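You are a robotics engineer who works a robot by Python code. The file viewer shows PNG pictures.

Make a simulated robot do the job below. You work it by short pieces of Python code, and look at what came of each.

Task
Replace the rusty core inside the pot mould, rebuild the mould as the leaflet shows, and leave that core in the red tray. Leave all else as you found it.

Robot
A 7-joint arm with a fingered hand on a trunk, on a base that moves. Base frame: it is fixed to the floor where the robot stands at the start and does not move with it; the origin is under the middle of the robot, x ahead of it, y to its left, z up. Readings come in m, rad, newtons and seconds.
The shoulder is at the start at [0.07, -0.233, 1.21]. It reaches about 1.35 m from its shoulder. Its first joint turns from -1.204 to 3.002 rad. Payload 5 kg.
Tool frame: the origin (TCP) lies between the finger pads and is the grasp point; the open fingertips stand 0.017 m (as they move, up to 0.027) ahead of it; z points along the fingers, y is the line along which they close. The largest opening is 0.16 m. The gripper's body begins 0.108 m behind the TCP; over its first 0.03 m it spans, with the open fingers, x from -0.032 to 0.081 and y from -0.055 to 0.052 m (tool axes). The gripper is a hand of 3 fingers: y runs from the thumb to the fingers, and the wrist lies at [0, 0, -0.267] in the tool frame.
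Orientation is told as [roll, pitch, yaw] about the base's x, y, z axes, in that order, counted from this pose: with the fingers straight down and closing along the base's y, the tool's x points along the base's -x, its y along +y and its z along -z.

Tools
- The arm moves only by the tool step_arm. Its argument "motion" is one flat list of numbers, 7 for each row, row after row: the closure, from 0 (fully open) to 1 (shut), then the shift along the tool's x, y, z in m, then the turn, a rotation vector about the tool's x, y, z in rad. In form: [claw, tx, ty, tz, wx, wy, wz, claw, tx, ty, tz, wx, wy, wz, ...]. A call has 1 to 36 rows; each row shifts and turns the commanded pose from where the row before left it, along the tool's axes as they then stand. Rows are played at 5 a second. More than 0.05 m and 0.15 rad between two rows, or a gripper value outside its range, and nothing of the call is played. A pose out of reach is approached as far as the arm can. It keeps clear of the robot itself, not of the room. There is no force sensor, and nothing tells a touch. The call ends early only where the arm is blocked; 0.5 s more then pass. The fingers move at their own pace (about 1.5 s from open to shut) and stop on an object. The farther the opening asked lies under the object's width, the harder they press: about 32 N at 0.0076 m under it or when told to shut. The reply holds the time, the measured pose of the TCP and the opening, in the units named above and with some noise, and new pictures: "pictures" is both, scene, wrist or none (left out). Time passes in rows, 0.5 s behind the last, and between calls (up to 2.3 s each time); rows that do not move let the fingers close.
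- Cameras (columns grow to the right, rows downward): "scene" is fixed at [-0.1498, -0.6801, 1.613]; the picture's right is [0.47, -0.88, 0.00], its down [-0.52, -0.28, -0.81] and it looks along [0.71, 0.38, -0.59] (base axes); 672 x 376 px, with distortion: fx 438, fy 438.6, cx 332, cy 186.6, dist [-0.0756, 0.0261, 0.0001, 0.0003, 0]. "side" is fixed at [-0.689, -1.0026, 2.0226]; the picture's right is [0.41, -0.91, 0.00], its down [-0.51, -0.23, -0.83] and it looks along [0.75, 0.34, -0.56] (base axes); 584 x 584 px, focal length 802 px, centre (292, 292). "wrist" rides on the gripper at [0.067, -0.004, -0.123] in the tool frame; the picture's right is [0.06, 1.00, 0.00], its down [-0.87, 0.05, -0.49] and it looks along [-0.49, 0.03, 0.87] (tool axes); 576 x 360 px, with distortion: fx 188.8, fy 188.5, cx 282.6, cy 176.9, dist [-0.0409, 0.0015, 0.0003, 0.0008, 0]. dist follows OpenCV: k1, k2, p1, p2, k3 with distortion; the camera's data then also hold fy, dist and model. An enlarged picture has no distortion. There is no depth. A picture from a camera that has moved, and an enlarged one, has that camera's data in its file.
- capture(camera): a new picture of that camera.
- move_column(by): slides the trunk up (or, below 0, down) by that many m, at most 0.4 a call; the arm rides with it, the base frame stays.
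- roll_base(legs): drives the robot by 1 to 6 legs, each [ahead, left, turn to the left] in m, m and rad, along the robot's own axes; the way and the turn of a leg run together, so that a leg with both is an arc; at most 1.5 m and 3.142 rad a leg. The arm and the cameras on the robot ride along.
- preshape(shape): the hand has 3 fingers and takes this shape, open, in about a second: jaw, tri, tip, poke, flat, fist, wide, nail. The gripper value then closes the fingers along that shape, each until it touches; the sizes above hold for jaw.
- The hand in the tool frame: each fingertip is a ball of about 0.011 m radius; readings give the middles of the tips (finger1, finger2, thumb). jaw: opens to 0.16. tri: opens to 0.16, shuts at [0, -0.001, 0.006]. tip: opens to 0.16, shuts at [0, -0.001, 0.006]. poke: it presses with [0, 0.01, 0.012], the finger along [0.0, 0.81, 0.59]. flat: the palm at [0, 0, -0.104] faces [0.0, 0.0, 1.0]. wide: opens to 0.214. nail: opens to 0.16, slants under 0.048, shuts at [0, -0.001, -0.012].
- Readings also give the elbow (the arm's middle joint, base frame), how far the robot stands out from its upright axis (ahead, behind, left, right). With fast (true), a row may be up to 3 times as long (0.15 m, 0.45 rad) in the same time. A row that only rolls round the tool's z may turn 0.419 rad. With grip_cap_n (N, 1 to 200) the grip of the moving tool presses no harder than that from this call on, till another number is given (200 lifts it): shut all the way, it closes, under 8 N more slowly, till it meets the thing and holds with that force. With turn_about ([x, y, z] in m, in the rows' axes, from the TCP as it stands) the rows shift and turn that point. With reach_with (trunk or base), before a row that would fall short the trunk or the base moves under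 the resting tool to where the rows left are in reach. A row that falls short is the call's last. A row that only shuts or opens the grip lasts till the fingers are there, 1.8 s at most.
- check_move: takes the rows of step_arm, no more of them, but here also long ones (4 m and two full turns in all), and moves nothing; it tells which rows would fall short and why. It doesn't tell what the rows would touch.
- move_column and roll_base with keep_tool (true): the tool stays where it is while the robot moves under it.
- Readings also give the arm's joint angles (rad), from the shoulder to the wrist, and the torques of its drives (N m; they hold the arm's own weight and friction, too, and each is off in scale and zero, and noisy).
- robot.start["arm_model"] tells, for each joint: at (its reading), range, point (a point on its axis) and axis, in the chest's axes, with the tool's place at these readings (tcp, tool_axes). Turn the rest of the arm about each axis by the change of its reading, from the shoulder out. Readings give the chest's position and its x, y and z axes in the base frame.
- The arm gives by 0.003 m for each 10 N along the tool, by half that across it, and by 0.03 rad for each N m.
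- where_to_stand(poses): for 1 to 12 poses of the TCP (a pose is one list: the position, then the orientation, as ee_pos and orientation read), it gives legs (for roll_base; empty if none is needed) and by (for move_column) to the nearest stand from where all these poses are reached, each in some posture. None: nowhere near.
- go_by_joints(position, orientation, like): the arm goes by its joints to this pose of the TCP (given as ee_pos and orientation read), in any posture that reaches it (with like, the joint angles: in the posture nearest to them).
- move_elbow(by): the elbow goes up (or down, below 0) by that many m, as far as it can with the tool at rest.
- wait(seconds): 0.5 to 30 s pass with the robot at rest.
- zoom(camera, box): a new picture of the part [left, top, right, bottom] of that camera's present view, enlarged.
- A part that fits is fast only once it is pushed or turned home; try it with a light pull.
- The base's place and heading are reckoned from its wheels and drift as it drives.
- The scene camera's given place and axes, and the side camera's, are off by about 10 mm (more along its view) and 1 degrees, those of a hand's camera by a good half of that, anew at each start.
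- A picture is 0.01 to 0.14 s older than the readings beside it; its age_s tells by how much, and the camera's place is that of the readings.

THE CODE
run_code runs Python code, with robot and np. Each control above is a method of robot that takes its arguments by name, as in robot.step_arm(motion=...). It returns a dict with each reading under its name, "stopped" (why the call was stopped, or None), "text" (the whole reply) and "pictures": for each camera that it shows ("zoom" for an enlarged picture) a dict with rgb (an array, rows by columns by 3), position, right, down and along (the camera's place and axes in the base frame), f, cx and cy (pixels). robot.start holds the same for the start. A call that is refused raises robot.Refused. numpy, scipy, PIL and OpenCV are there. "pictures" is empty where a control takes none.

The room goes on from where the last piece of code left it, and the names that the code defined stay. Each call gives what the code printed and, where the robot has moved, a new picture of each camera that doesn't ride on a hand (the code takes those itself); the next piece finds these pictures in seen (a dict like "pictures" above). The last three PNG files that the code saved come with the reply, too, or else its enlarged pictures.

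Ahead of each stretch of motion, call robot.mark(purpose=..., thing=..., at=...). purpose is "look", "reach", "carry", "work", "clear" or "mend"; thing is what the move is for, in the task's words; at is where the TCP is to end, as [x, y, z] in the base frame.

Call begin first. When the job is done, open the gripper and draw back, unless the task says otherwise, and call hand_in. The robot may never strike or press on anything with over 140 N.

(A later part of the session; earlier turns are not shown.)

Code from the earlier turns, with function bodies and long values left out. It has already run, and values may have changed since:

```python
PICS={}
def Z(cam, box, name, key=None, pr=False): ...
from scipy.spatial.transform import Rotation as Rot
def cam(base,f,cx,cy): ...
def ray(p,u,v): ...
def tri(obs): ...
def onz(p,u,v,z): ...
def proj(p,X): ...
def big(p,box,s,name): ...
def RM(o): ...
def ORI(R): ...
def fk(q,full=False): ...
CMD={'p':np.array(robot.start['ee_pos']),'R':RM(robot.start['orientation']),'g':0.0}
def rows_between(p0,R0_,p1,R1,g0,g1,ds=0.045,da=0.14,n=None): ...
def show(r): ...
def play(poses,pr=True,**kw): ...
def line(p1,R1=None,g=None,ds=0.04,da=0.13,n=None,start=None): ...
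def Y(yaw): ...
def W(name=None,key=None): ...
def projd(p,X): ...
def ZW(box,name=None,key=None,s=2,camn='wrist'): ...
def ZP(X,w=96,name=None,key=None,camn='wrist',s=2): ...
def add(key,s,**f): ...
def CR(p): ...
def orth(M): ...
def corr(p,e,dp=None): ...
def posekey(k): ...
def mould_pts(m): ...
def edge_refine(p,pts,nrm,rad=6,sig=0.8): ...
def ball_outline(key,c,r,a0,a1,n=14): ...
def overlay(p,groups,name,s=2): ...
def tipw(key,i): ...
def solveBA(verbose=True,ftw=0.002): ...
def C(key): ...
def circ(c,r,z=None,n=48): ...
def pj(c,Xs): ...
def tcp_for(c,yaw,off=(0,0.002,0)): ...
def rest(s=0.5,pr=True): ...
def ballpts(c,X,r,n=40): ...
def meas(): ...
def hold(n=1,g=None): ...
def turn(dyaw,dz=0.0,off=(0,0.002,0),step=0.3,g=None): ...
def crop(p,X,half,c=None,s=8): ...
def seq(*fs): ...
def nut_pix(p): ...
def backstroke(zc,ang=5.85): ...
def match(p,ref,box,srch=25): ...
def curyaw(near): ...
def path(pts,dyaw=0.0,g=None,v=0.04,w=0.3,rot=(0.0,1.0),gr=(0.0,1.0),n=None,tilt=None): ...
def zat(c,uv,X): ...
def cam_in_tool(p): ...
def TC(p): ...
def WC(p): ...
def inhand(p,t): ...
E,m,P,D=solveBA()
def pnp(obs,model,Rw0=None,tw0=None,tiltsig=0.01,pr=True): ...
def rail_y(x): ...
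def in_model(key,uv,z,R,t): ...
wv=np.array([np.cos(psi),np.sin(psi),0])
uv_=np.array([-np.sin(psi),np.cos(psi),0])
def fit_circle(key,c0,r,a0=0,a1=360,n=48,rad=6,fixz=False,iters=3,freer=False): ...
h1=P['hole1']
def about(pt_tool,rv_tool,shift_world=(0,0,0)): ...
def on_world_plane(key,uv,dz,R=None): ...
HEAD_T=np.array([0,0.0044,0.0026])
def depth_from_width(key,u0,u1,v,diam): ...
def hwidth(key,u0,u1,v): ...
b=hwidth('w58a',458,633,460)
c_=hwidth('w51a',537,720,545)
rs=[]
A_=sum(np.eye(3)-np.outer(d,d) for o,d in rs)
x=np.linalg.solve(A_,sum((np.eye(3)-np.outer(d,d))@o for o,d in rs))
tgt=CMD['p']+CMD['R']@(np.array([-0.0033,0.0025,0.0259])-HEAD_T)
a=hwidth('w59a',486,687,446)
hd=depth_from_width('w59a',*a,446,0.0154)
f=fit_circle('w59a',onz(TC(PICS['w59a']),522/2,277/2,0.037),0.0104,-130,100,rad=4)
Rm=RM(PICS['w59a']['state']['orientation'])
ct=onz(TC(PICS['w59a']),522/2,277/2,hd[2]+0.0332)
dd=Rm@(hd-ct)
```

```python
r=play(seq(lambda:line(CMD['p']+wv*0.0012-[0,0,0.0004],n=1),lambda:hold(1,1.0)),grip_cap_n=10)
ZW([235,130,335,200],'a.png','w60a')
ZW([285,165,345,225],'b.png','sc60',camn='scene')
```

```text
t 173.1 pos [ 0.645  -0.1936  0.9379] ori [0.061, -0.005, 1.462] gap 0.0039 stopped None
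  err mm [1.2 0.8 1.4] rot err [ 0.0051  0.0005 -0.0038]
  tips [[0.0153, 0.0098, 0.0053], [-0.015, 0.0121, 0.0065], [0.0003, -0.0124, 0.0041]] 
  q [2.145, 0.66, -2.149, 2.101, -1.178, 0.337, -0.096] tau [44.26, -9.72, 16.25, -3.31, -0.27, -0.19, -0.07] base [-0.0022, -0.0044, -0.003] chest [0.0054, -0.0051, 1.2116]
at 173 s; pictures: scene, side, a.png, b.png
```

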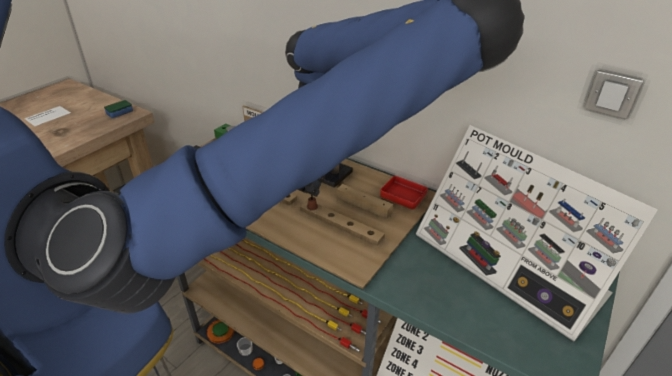

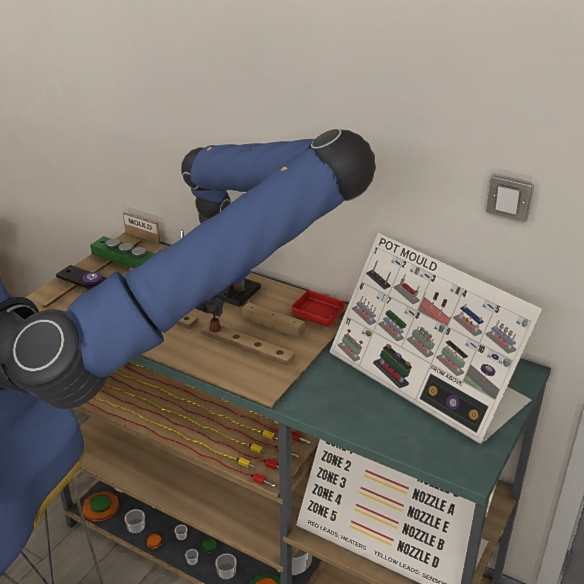

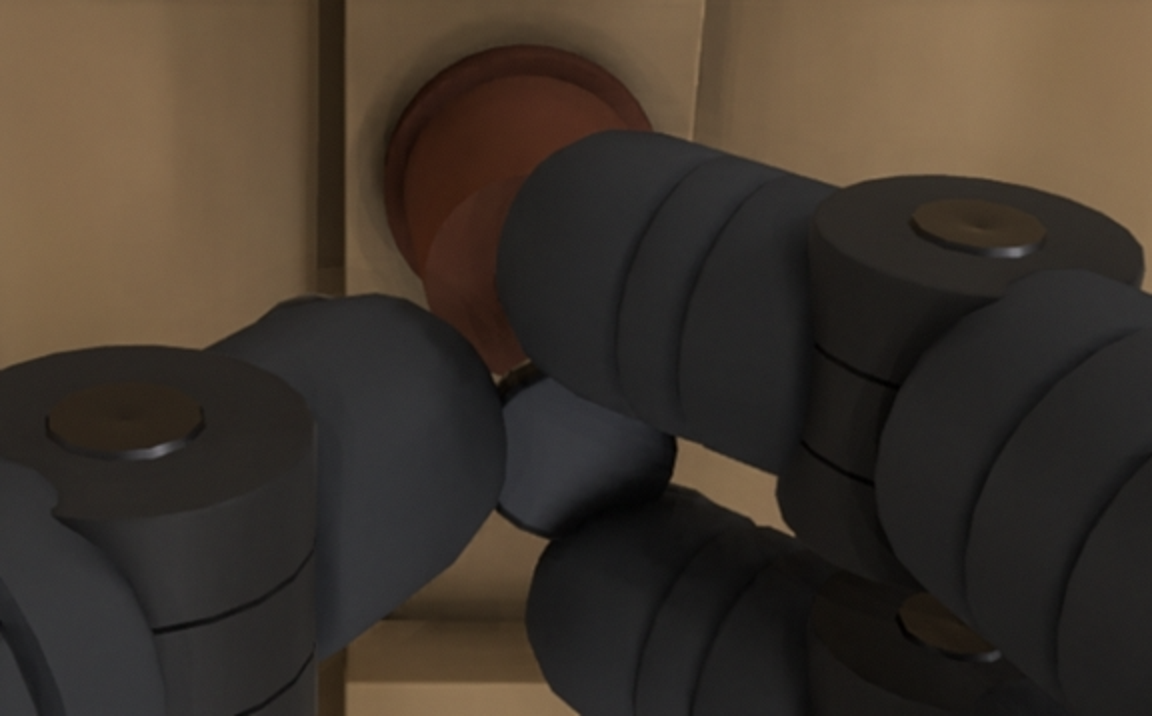

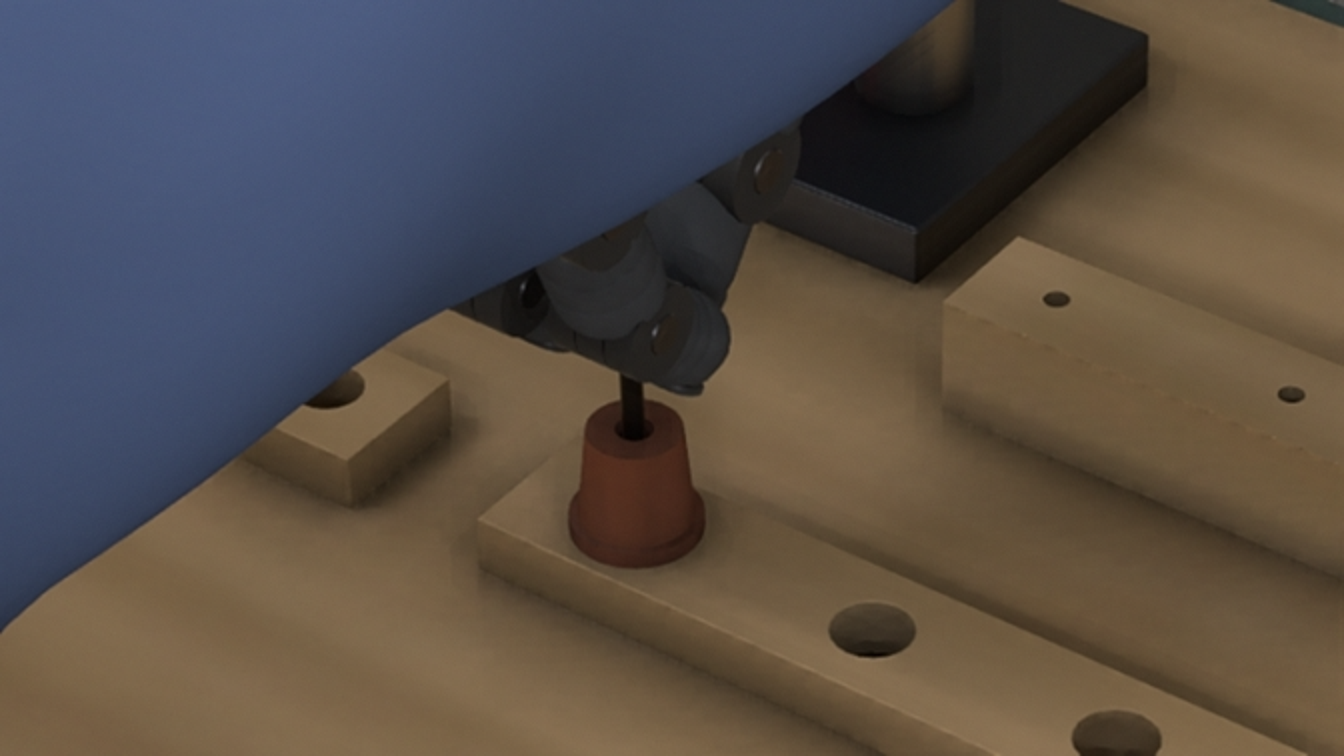

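```python
robot.mark(purpose='carry',thing='ejector pin into the new core',at=[0.828,-0.082,0.968])
r=play(seq(lambda:line(CMD['p']+[0,0,0.005],n=1),lambda:line(CMD['p']+[0,0,0.045],n=5)))
ZW([235,110,335,200],'a.png','w61a')
ZW([285,165,345,225],'b.png','sc61',camn='scene')
```

```text
t 174.9 pos [ 0.6442 -0.1932  0.9865] ori [0.061, -0.005, 1.462] gap 0.0033 stopped None
  err mm [0.4 1.2 0. ] rot err [ 0.0051  0.0005 -0.0038]
  tips [[0.0146, 0.0071, 0.0047], [-0.015, 0.0121, 0.0065], [0.0003, -0.0103, 0.0039]] 
  q [2.213, 0.663, -2.121, 2.096, -1.218, 0.419, -0.105] tau [43.52, -12.09, 15.56, -4.68, -0.12, -0.12, -0.15] base [-0.0022, -0.0044, -0.003] chest [0.0052, -0.0056, 1.2097]
at 175 s; pictures: scene, side, a.png, b.png
```

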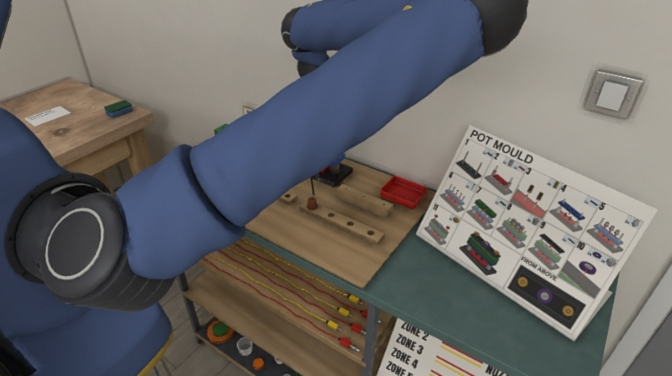

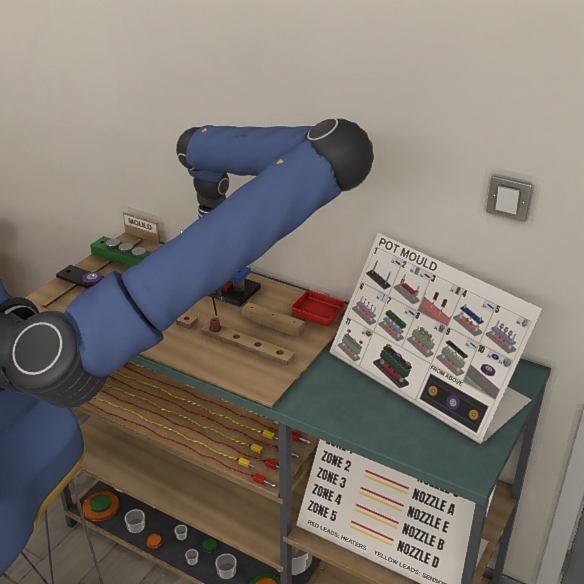

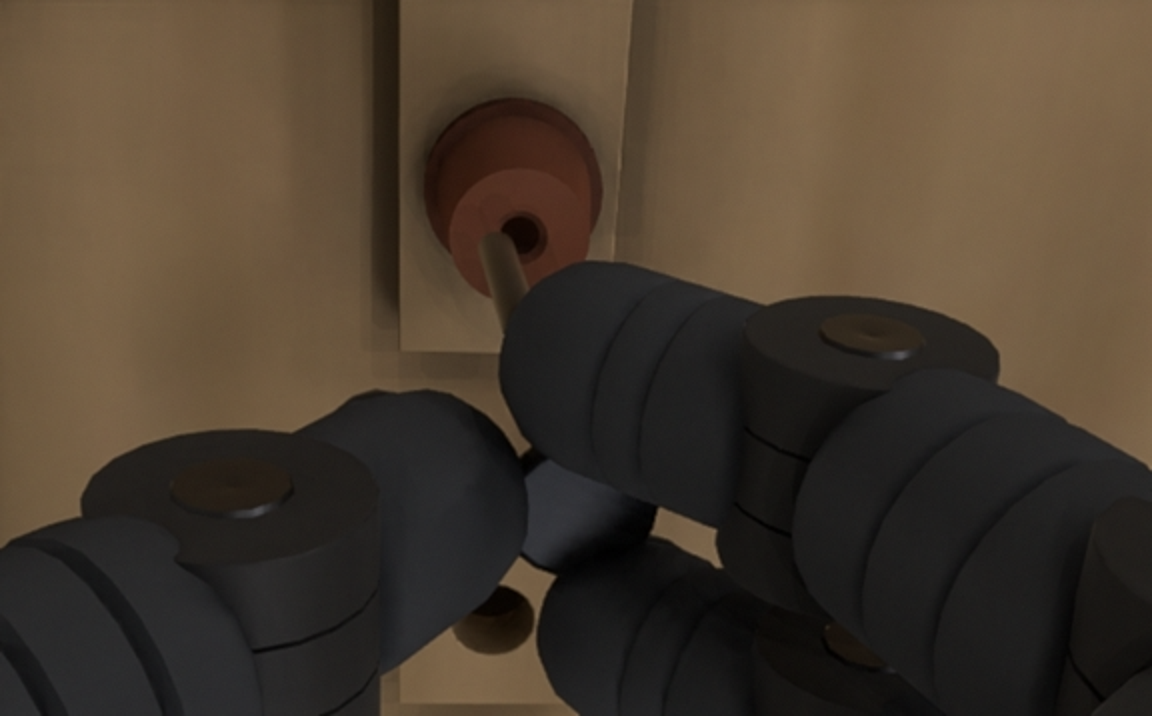

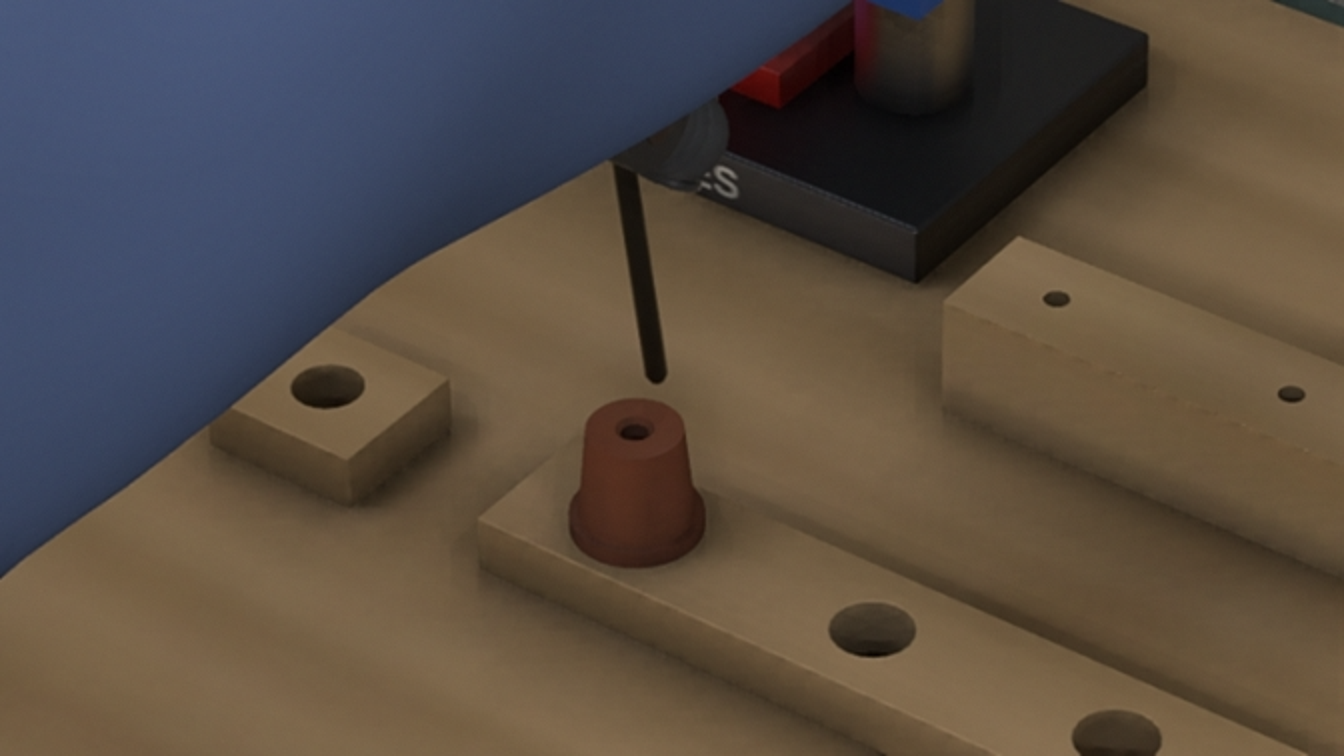

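```python
def anchored_tip(wkey,w_anchor,w_tip,dz,skey,s_anchor,s_tip,Xanchor):
    """tip position relative to an anchor point seen by the wrist and the scene camera (world axes)"""
    R=RM(PICS[wkey]['state']['orientation']);c=TC(PICS[wkey]);ct=on_world_plane(wkey,w_anchor,dz,R)
    o,d=ray(c,w_tip[0]/2,w_tip[1]/2);rs=[(R@o-ct,R@d)]
    cs=corr(PICS[skey],E[PICS[skey]['cam']]);sh=proj(cs,Xanchor)-np.array(s_anchor)/2
    o,d=ray(cs,*(np.array(s_tip)/2+sh));rs.append((o-Xanchor,d))
    A_=sum(np.eye(3)-np.outer(d,d) for o,d in rs);x=np.linalg.solve(A_,sum((np.eye(3)-np.outer(d,d))@o for o,d in rs))
    miss=[np.linalg.norm(np.cross(x-o,d)) for o,d in rs]
    return x,R.T@(x+ct),miss
x,tipT,miss=anchored_tip('w61a',(521,236),(495,247),0.0865,'sc61',(634,429),(656,374),np.array([h1[0],h1[1],0.9006]))
print('tip over core top (w,u,z)',x@wv*1000,x@uv_*1000,x[2]*1000,'tool',tipT*1000,miss)
hd=onz(TC(PICS['w61a']),577/2,500/2,0.003);print('head',hd*1000)
ax=tipT-hd;print(np.linalg.norm(ax),'axis tool',ax/np.linalg.norm(ax));aw=RM(PICS['w61a']['state']['orientation'])@ax/np.linalg.norm(ax);print('lean w,u',aw@wv,aw@uv_)
ZW([235,130,335,200],'a.png','w61b')
```

```text
tip over core top (w,u,z) 4.3604382510395086 -2.6582434677189797 12.866419688216292 tool [ 2.9642 -5.5337 73.4189] [np.float64(6.846279324512876e-05), np.float64(6.84627932451281e-05)]
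head [1.0344 4.7107 3.    ]
0.07118632134396456 axis tool [ 0.0271 -0.1439  0.9892]
lean w,u 0.08328553219237769 -0.022324442063086376
at 175 s; pictures: a.png
```

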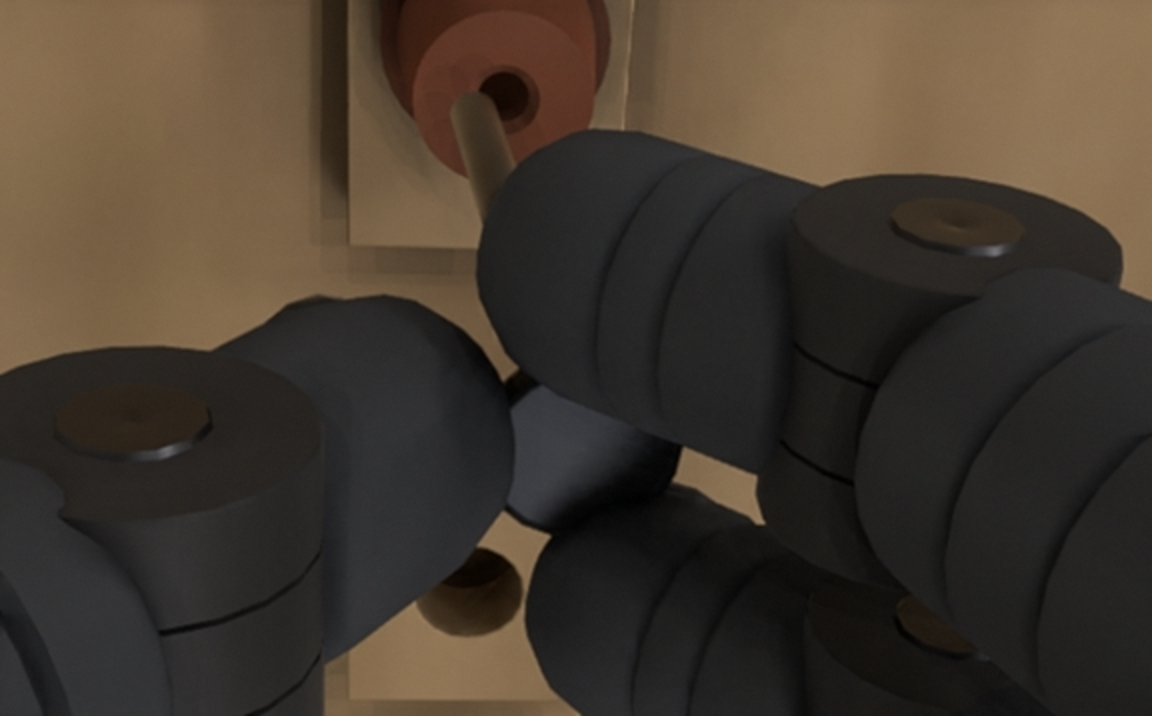

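```python
r=rest(0.5)
ZW([235,130,335,200],'a.png','w62b')
print(match(PICS['w62b'],PICS['w61b'],(218,38,250,75)),match(PICS['w62b'],PICS['w61b'],(245,180,350,275)))
```

```text
t 175.4 pos [ 0.6441 -0.1931  0.9866] ori [0.061, -0.005, 1.462] gap 0.0021 stopped None
  err mm [0.3 1.3 0.1] rot err [ 0.0051  0.0005 -0.0038]
  tips [[0.0154, 0.0059, 0.0043], [-0.0154, 0.0126, 0.0061], [0.0003, -0.0103, 0.0039]] 
  q [2.213, 0.663, -2.121, 2.096, -1.218, 0.419, -0.103] tau [43.76, -11.36, 15.82, -5.03, -0.21, -0.17, -0.24] base [-0.0022, -0.0044, -0.003] chest [0.0052, -0.0055, 1.2097]
(array([-1.0305,  1.1045]), 0.7566598057746887) (array([ 1.4881, -0.9844]), 0.9316413998603821)
at 175 s; pictures: scene, side, a.png
```

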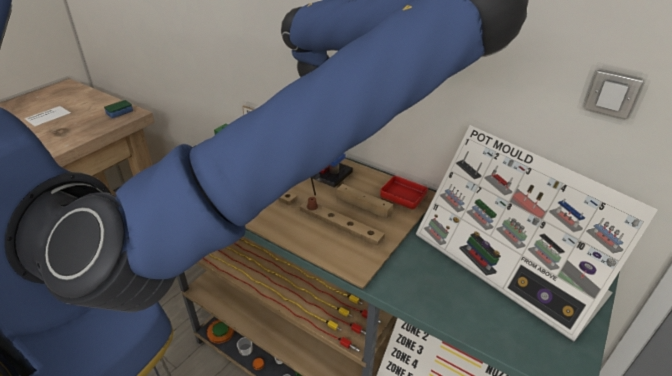

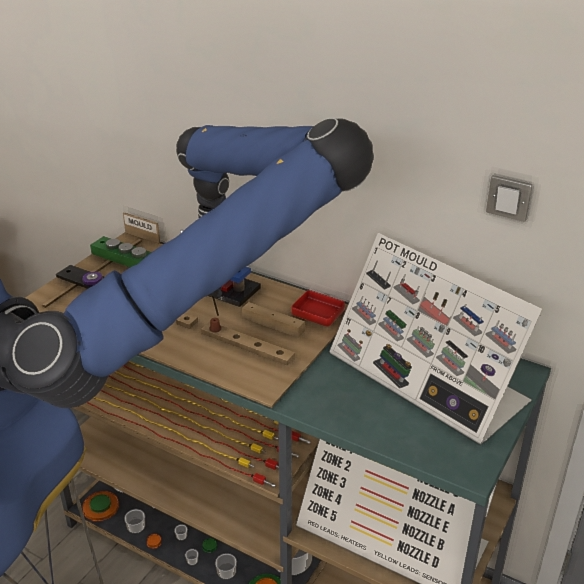

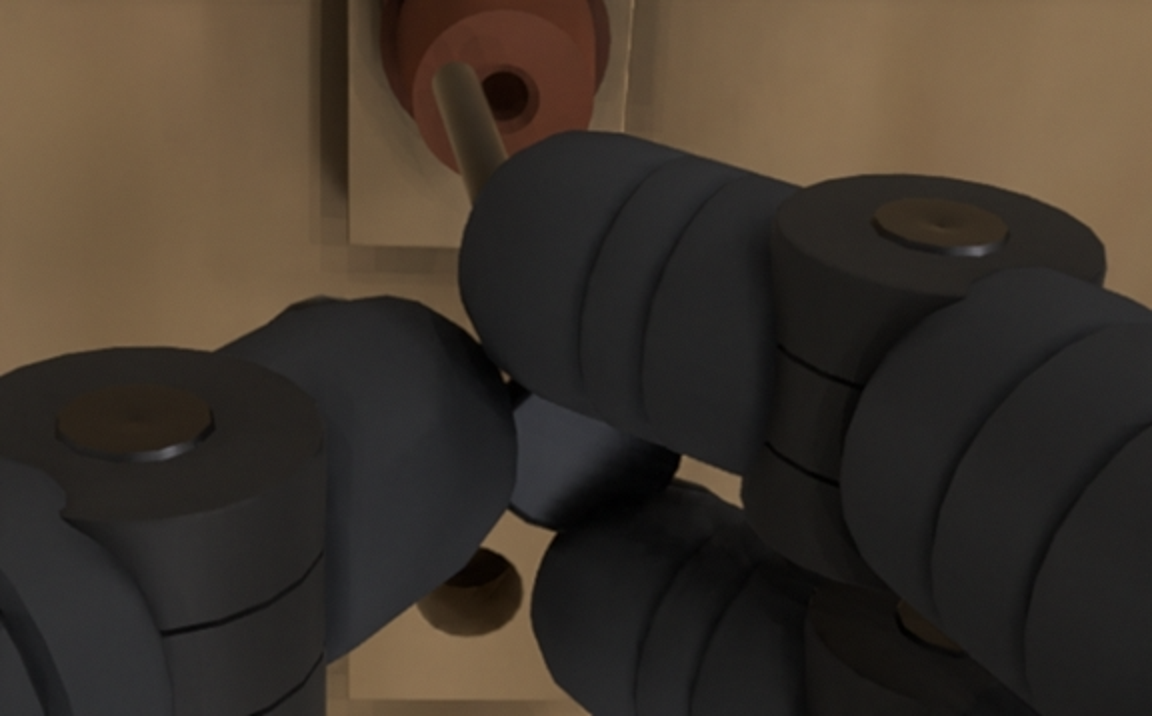

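```python
ZW([285,165,345,225],'b.png','sc62',camn='scene')
def scene_tip(key,box):
    """lowest point of the dark pin inside box (2x px)"""
    im=PICS[key]['rgb'].astype(float).sum(2);x0,y0,x1,y1=[v//2 for v in box];sub=im[y0:y1,x0:x1]<130
    ys,xs=np.nonzero(sub);yb=ys.max();sel=(ys>yb-7)&(ys<yb-1);return np.array([(xs[sel].mean()+x0+.5)*2,(yb+y0+1)*2-9.])
st=scene_tip('sc62',(600,250,760,396));print(st,scene_tip('sc61',(600,250,760,396)))
RTOP=np.array([h1[0],h1[1],0.9006])
x,tipT,miss=anchored_tip('w62b',(508,98),(453,81),0.0865,'sc62',(634,429),st,RTOP)
print('tip over core top (w,u,z)',x@wv*1000,x@uv_*1000,x[2]*1000,'tool',tipT*1000,miss)
hd=np.array([0.001,0.005,0.003]);ax=tipT-hd;print(np.linalg.norm(ax));ax/=np.linalg.norm(ax);aw=CMD['R']@ax;print('lean',aw@wv,aw@uv_)
```

```text
[674.3478 375.    ] [656. 375.]
tip over core top (w,u,z) 6.729896107392718 -5.791503587528282 12.436090083595007 tool [ 5.9829 -7.5818 73.7098] [np.float64(6.35005250168912e-05), np.float64(6.350052501693901e-05)]
0.07199311844728631
lean 0.11565484010298663 -0.06904620208793263
at 175 s; pictures: b.png
```

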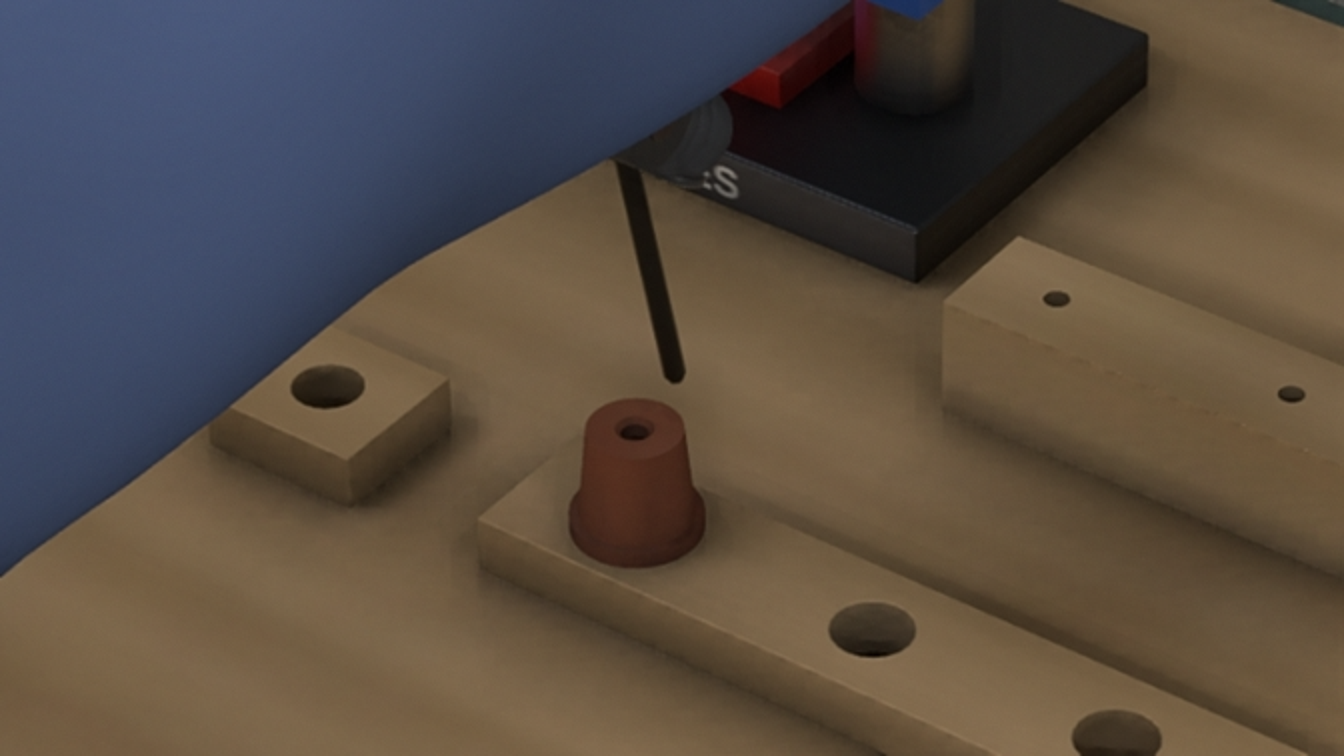

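```python
def upright(ax_tool,pt_tool,shift):
    aw=CMD['R']@ax_tool;k=np.cross(aw,[0,0,-1.]);rv=k/np.linalg.norm(k)*np.arcsin(np.linalg.norm(k))
    return about(pt_tool,CMD['R'].T@rv,shift)
robot.mark(purpose='mend',thing='ejector pin leaning in the pinch',at=[float(v) for v in CMD['p']-[0,0,0.007]])
p1,R1=upright(ax,tipT,-x+[0,0,0.005]-wv*0.0005+uv_*0.0005)
r=play(line(p1,R1,n=2),grip_cap_n=3)
ZW([235,130,335,200],'a.png','w63b');ZW([285,165,345,225],'b.png','sc63',camn='scene')
```

```text
t 176.3 pos [ 0.644  -0.1937  0.9799] ori [0.174, -0.073, 1.457] gap 0.0018 stopped None
  err mm [-1.3 -0.3  0.7] rot err [ 0.0035 -0.0025 -0.0049]
  tips [[0.0151, 0.0066, 0.0048], [-0.0154, 0.0126, 0.0061], [0.0001, -0.0117, 0.0039]] 
  q [2.175, 0.689, -2.119, 2.03, -1.203, 0.525, -0.176] tau [45.54, -10.42, 16.19, -4.74, -0.15, -0.04, -0.08] base [-0.0022, -0.0044, -0.003] chest [0.0055, -0.0059, 1.2097]
at 176 s; pictures: scene, side, a.png, b.png
```

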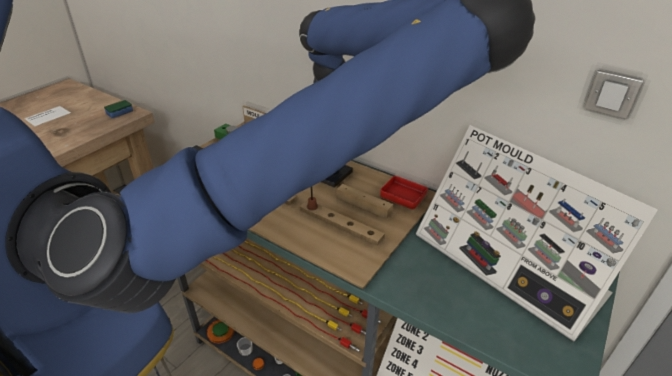

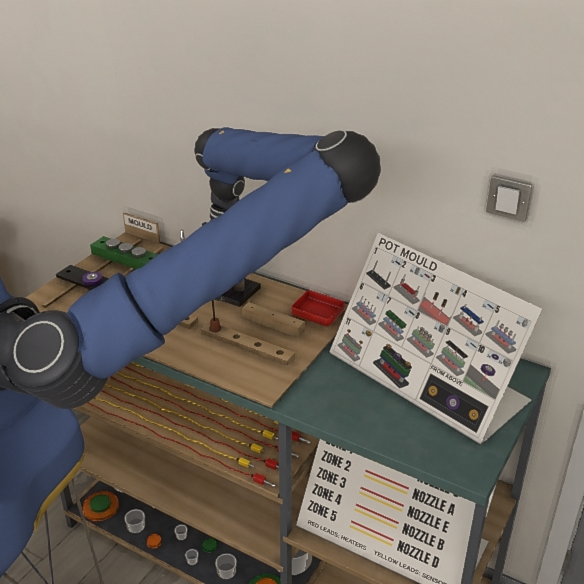

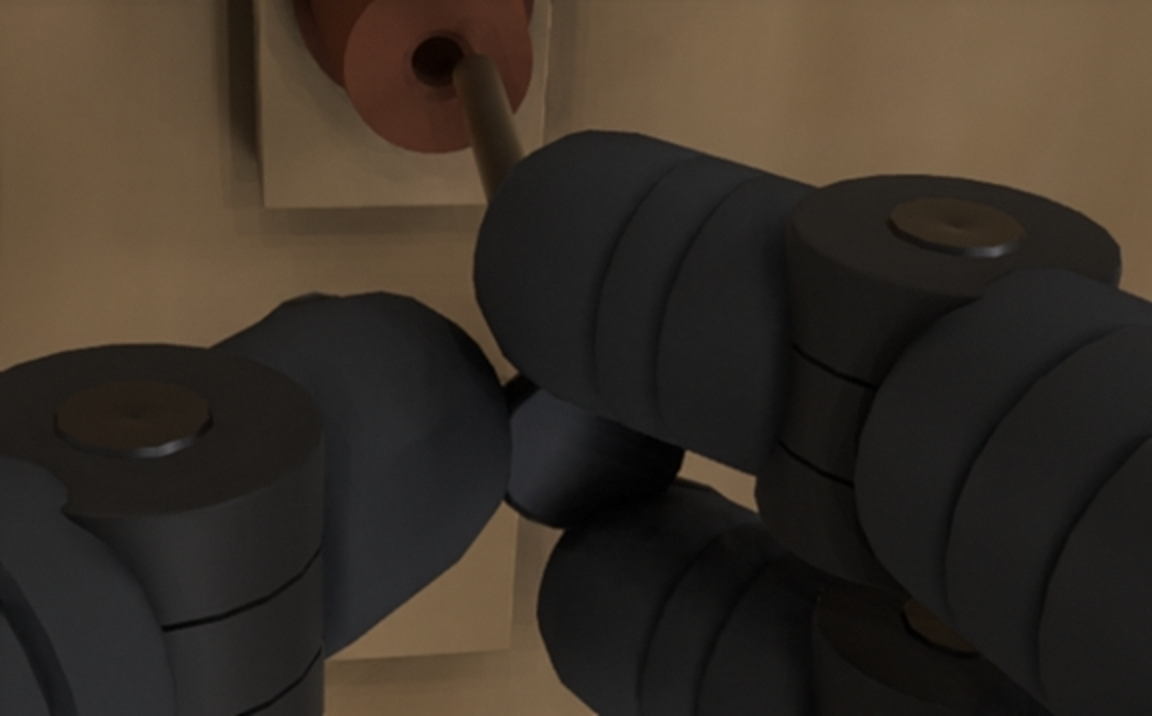

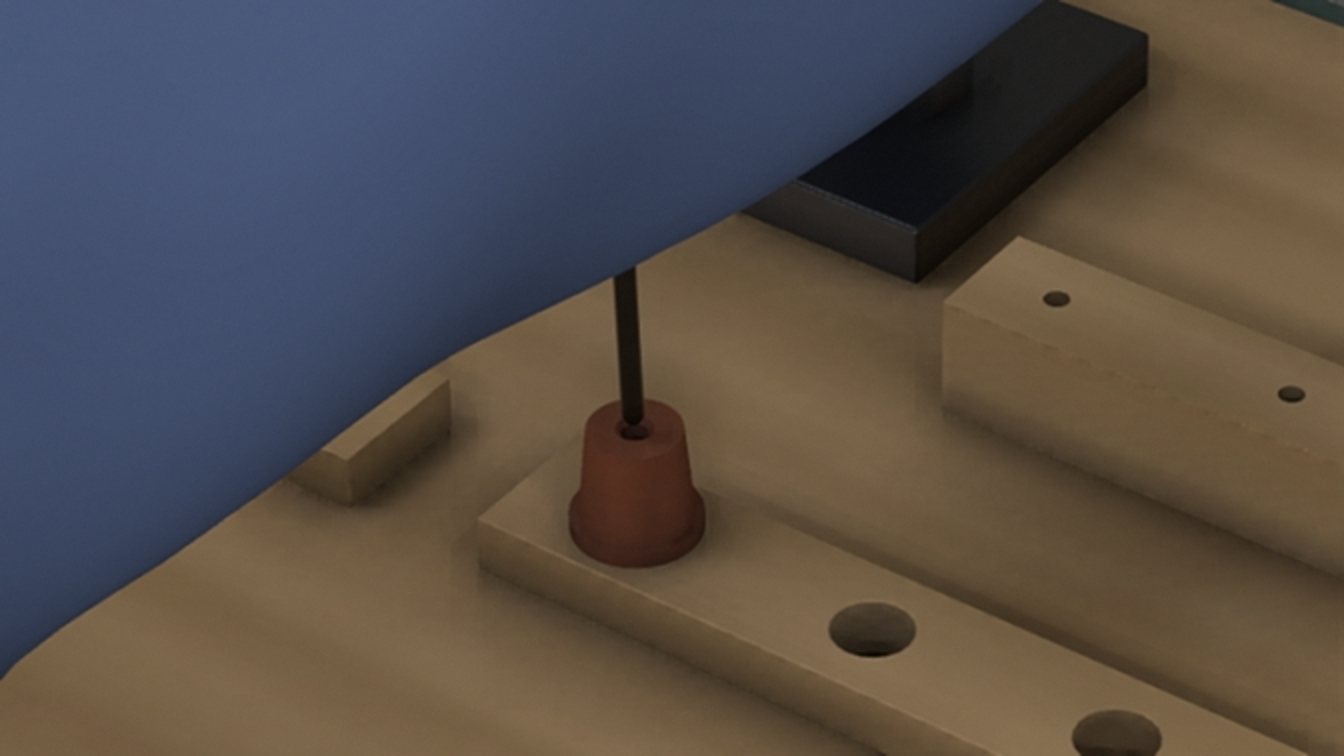

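```python
r=rest(1.0)
ZW([235,130,335,200],'a.png','w64b');ZW([285,165,345,225],'b.png','sc64',camn='scene')
print(match(PICS['w64b'],PICS['w63b'],(226,25,262,80)),match(PICS['w64b'],PICS['w63b'],(245,180,350,275)))
```

```text
t 177.3 pos [ 0.6442 -0.1939  0.98  ] ori [0.174, -0.073, 1.457] gap 0.0013 stopped None
  err mm [-1.1 -0.5  0.8] rot err [ 0.0035 -0.0025 -0.0049]
  tips [[0.0151, 0.0066, 0.0048], [-0.0151, 0.0142, 0.0068], [0.0002, -0.0124, 0.0046]] 
  q [2.175, 0.689, -2.121, 2.03, -1.203, 0.525, -0.176] tau [45.55, -11.93, 16.34, -4.33, -0.01, -0.02, -0.2] base [-0.0022, -0.0044, -0.003] chest [0.0053, -0.0057, 1.2097]
(array([ 5.7373, -3.0161]), 0.8640735149383545) (array([-0.2587, -0.783 ]), 0.9729953408241272)
at 177 s; pictures: scene, side, a.png, b.png
```

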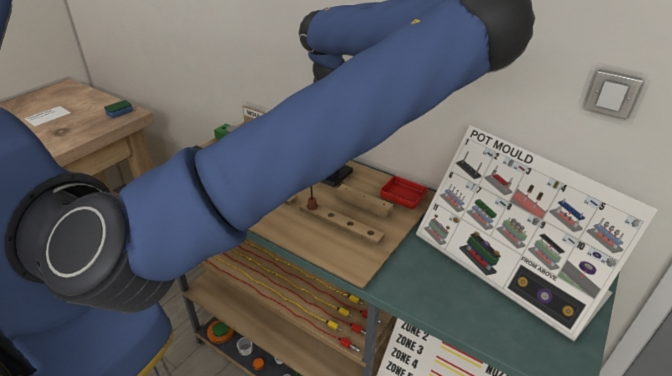

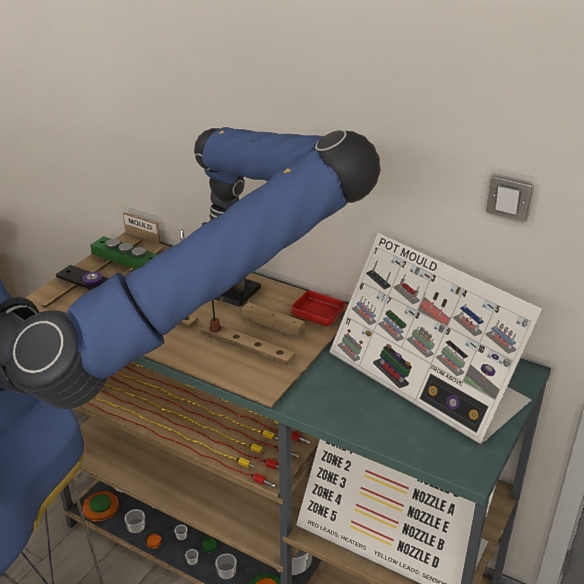

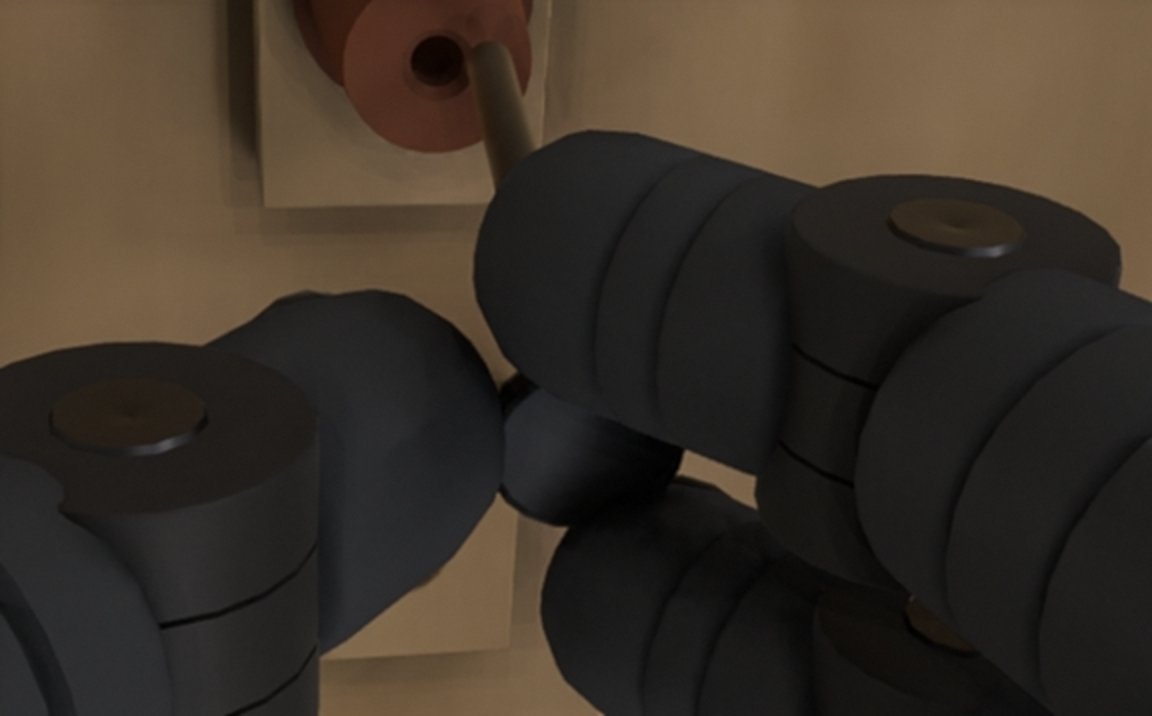

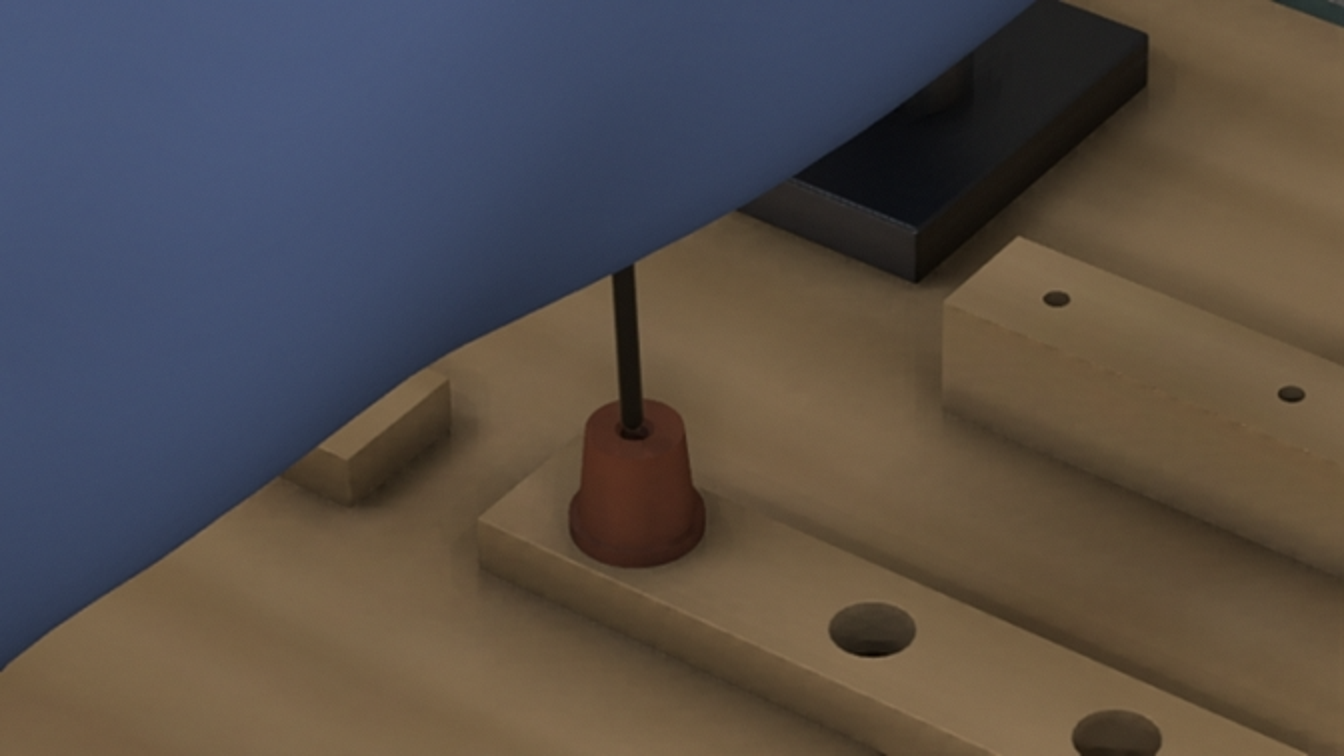

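```python
r=rest(1.0)
ZW([235,130,335,200],'a.png','w65b')
print(match(PICS['w65b'],PICS['w64b'],(234,18,268,70)),match(PICS['w65b'],PICS['w64b'],(250,235,300,270)))
```

```text
t 178.3 pos [ 0.6442 -0.1938  0.98  ] ori [0.174, -0.073, 1.457] gap 0.0013 stopped None
  err mm [-1.1 -0.4  0.8] rot err [ 0.0035 -0.0025 -0.0049]
  tips [[0.0151, 0.0066, 0.0048], [-0.0151, 0.0142, 0.0068], [0.0002, -0.0124, 0.0046]] 
  q [2.175, 0.689, -2.121, 2.03, -1.203, 0.525, -0.176] tau [44.83, -11.03, 16.71, -3.56, -0.1, -0.04, -0.15] base [-0.0022, -0.0044, -0.003] chest [0.0053, -0.0057, 1.2097]
(array([ 0.1919, -0.4059]), 0.9975922107696533) (array([ 0.0161, -0.0084]), 0.9997214078903198)
at 178 s; pictures: scene, side, a.png
```

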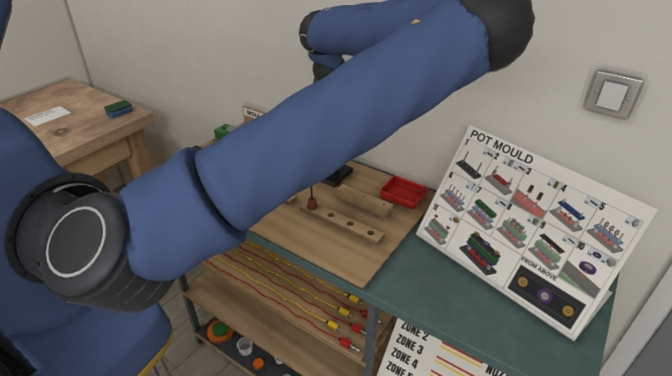

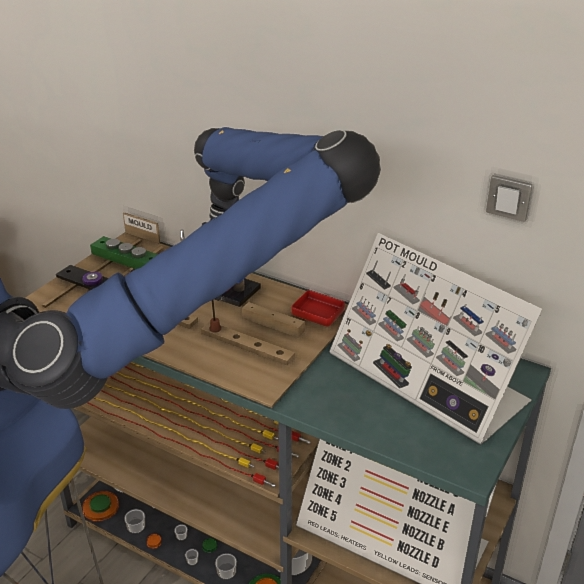

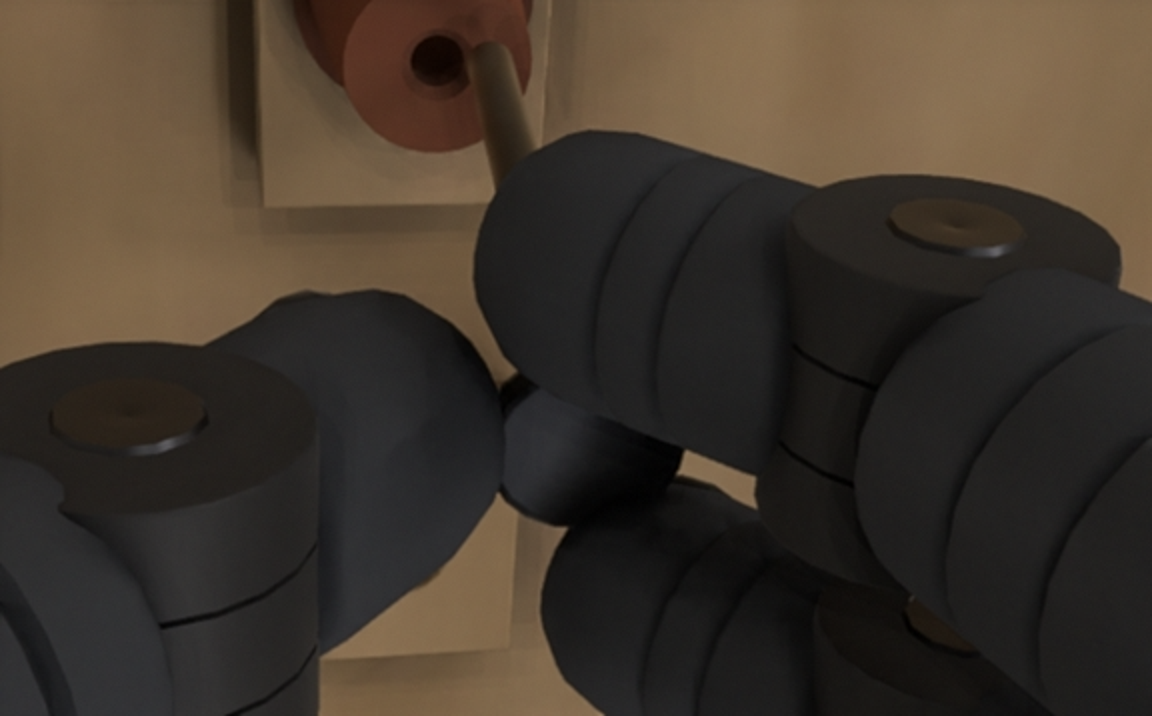

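```python
x,tipT,miss=anchored_tip('w65b',(440,66),(490,60),0.0795,'sc64',(634,429),(631,422),RTOP)
print('tip over core top (w,u,z)',x@wv*1000,x@uv_*1000,x[2]*1000,'tool',tipT*1000,miss)
hd=np.array([0.001,0.005,0.0033]);ax=tipT-hd;print(np.linalg.norm(ax));ax/=np.linalg.norm(ax);aw=CMD['R']@ax;print('lean',aw@wv,aw@uv_)
NTOP=np.array([m[0],m[1]-0.0003,0.9565])
tipW=CMD['p']+CMD['R']@tipT
p1,R1=upright(ax,tipT,NTOP+[0,0,0.008]-tipW);c0=CMD['p'].copy()
robot.mark(purpose='carry',thing='ejector pin into the new core',at=[float(p1[0]),float(p1[1]),0.97])
ps=path([c0+[0,0,0.05],[0.73,-0.13,1.075],p1+[0,0,0.03],p1],v=0.036,tilt=Rot.from_matrix(R1@CMD['R'].T).as_rotvec())
print(np.array([q[0] for q in ps]))
r=play(ps+[ps[-1]]*2)
ZW([235,110,335,180],'a.png','w66b');ZW([292,112,332,158],'b.png','sc66',camn='scene')
```

```text
tip over core top (w,u,z) -4.567025877923431 -2.8433210996899287 5.890645702269251 tool [ 8.4523 -3.6921 73.6609] [np.float64(0.00011628539443832177), np.float64(0.00011628539443830834)]
0.07128635002844327
lean -0.05295574622390531 -0.03541564653970807
[[ 0.646  -0.1928  0.9921]
 [ 0.6507 -0.1893  1.0116]
 [ 0.663  -0.1801  1.0325]
 [ 0.6829 -0.1652  1.0493]
 [ 0.7075 -0.1475  1.0612]
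 [ 0.7348 -0.1301  1.0691]
 [ 0.763  -0.1142  1.0721]
 [ 0.7899 -0.1007  1.0707]
 [ 0.8125 -0.0896  1.0642]
 [ 0.8261 -0.083   1.0511]
 [ 0.8288 -0.0817  1.0385]]
t 181.0 pos [ 0.8286 -0.0824  1.0402] ori [0.125, -0.107, 1.467] gap 0.0013 stopped None
  err mm [-0.2 -0.7  1.7] rot err [0.0025 0.0018 0.0008]
  tips [[0.0151, 0.0066, 0.0048], [-0.0151, 0.0142, 0.0068], [0.0002, -0.0124, 0.0046]] 
  q [2.133, 0.372, -2.122, 1.525, -1.203, 0.681, -0.344] tau [56.02, -4.15, 15.5, -7.0, 0.11, -0.01, -0.08] base [-0.0022, -0.0044, -0.003] chest [0.0063, -0.005, 1.2101]
at 181 s; pictures: scene, side, a.png, b.png
```

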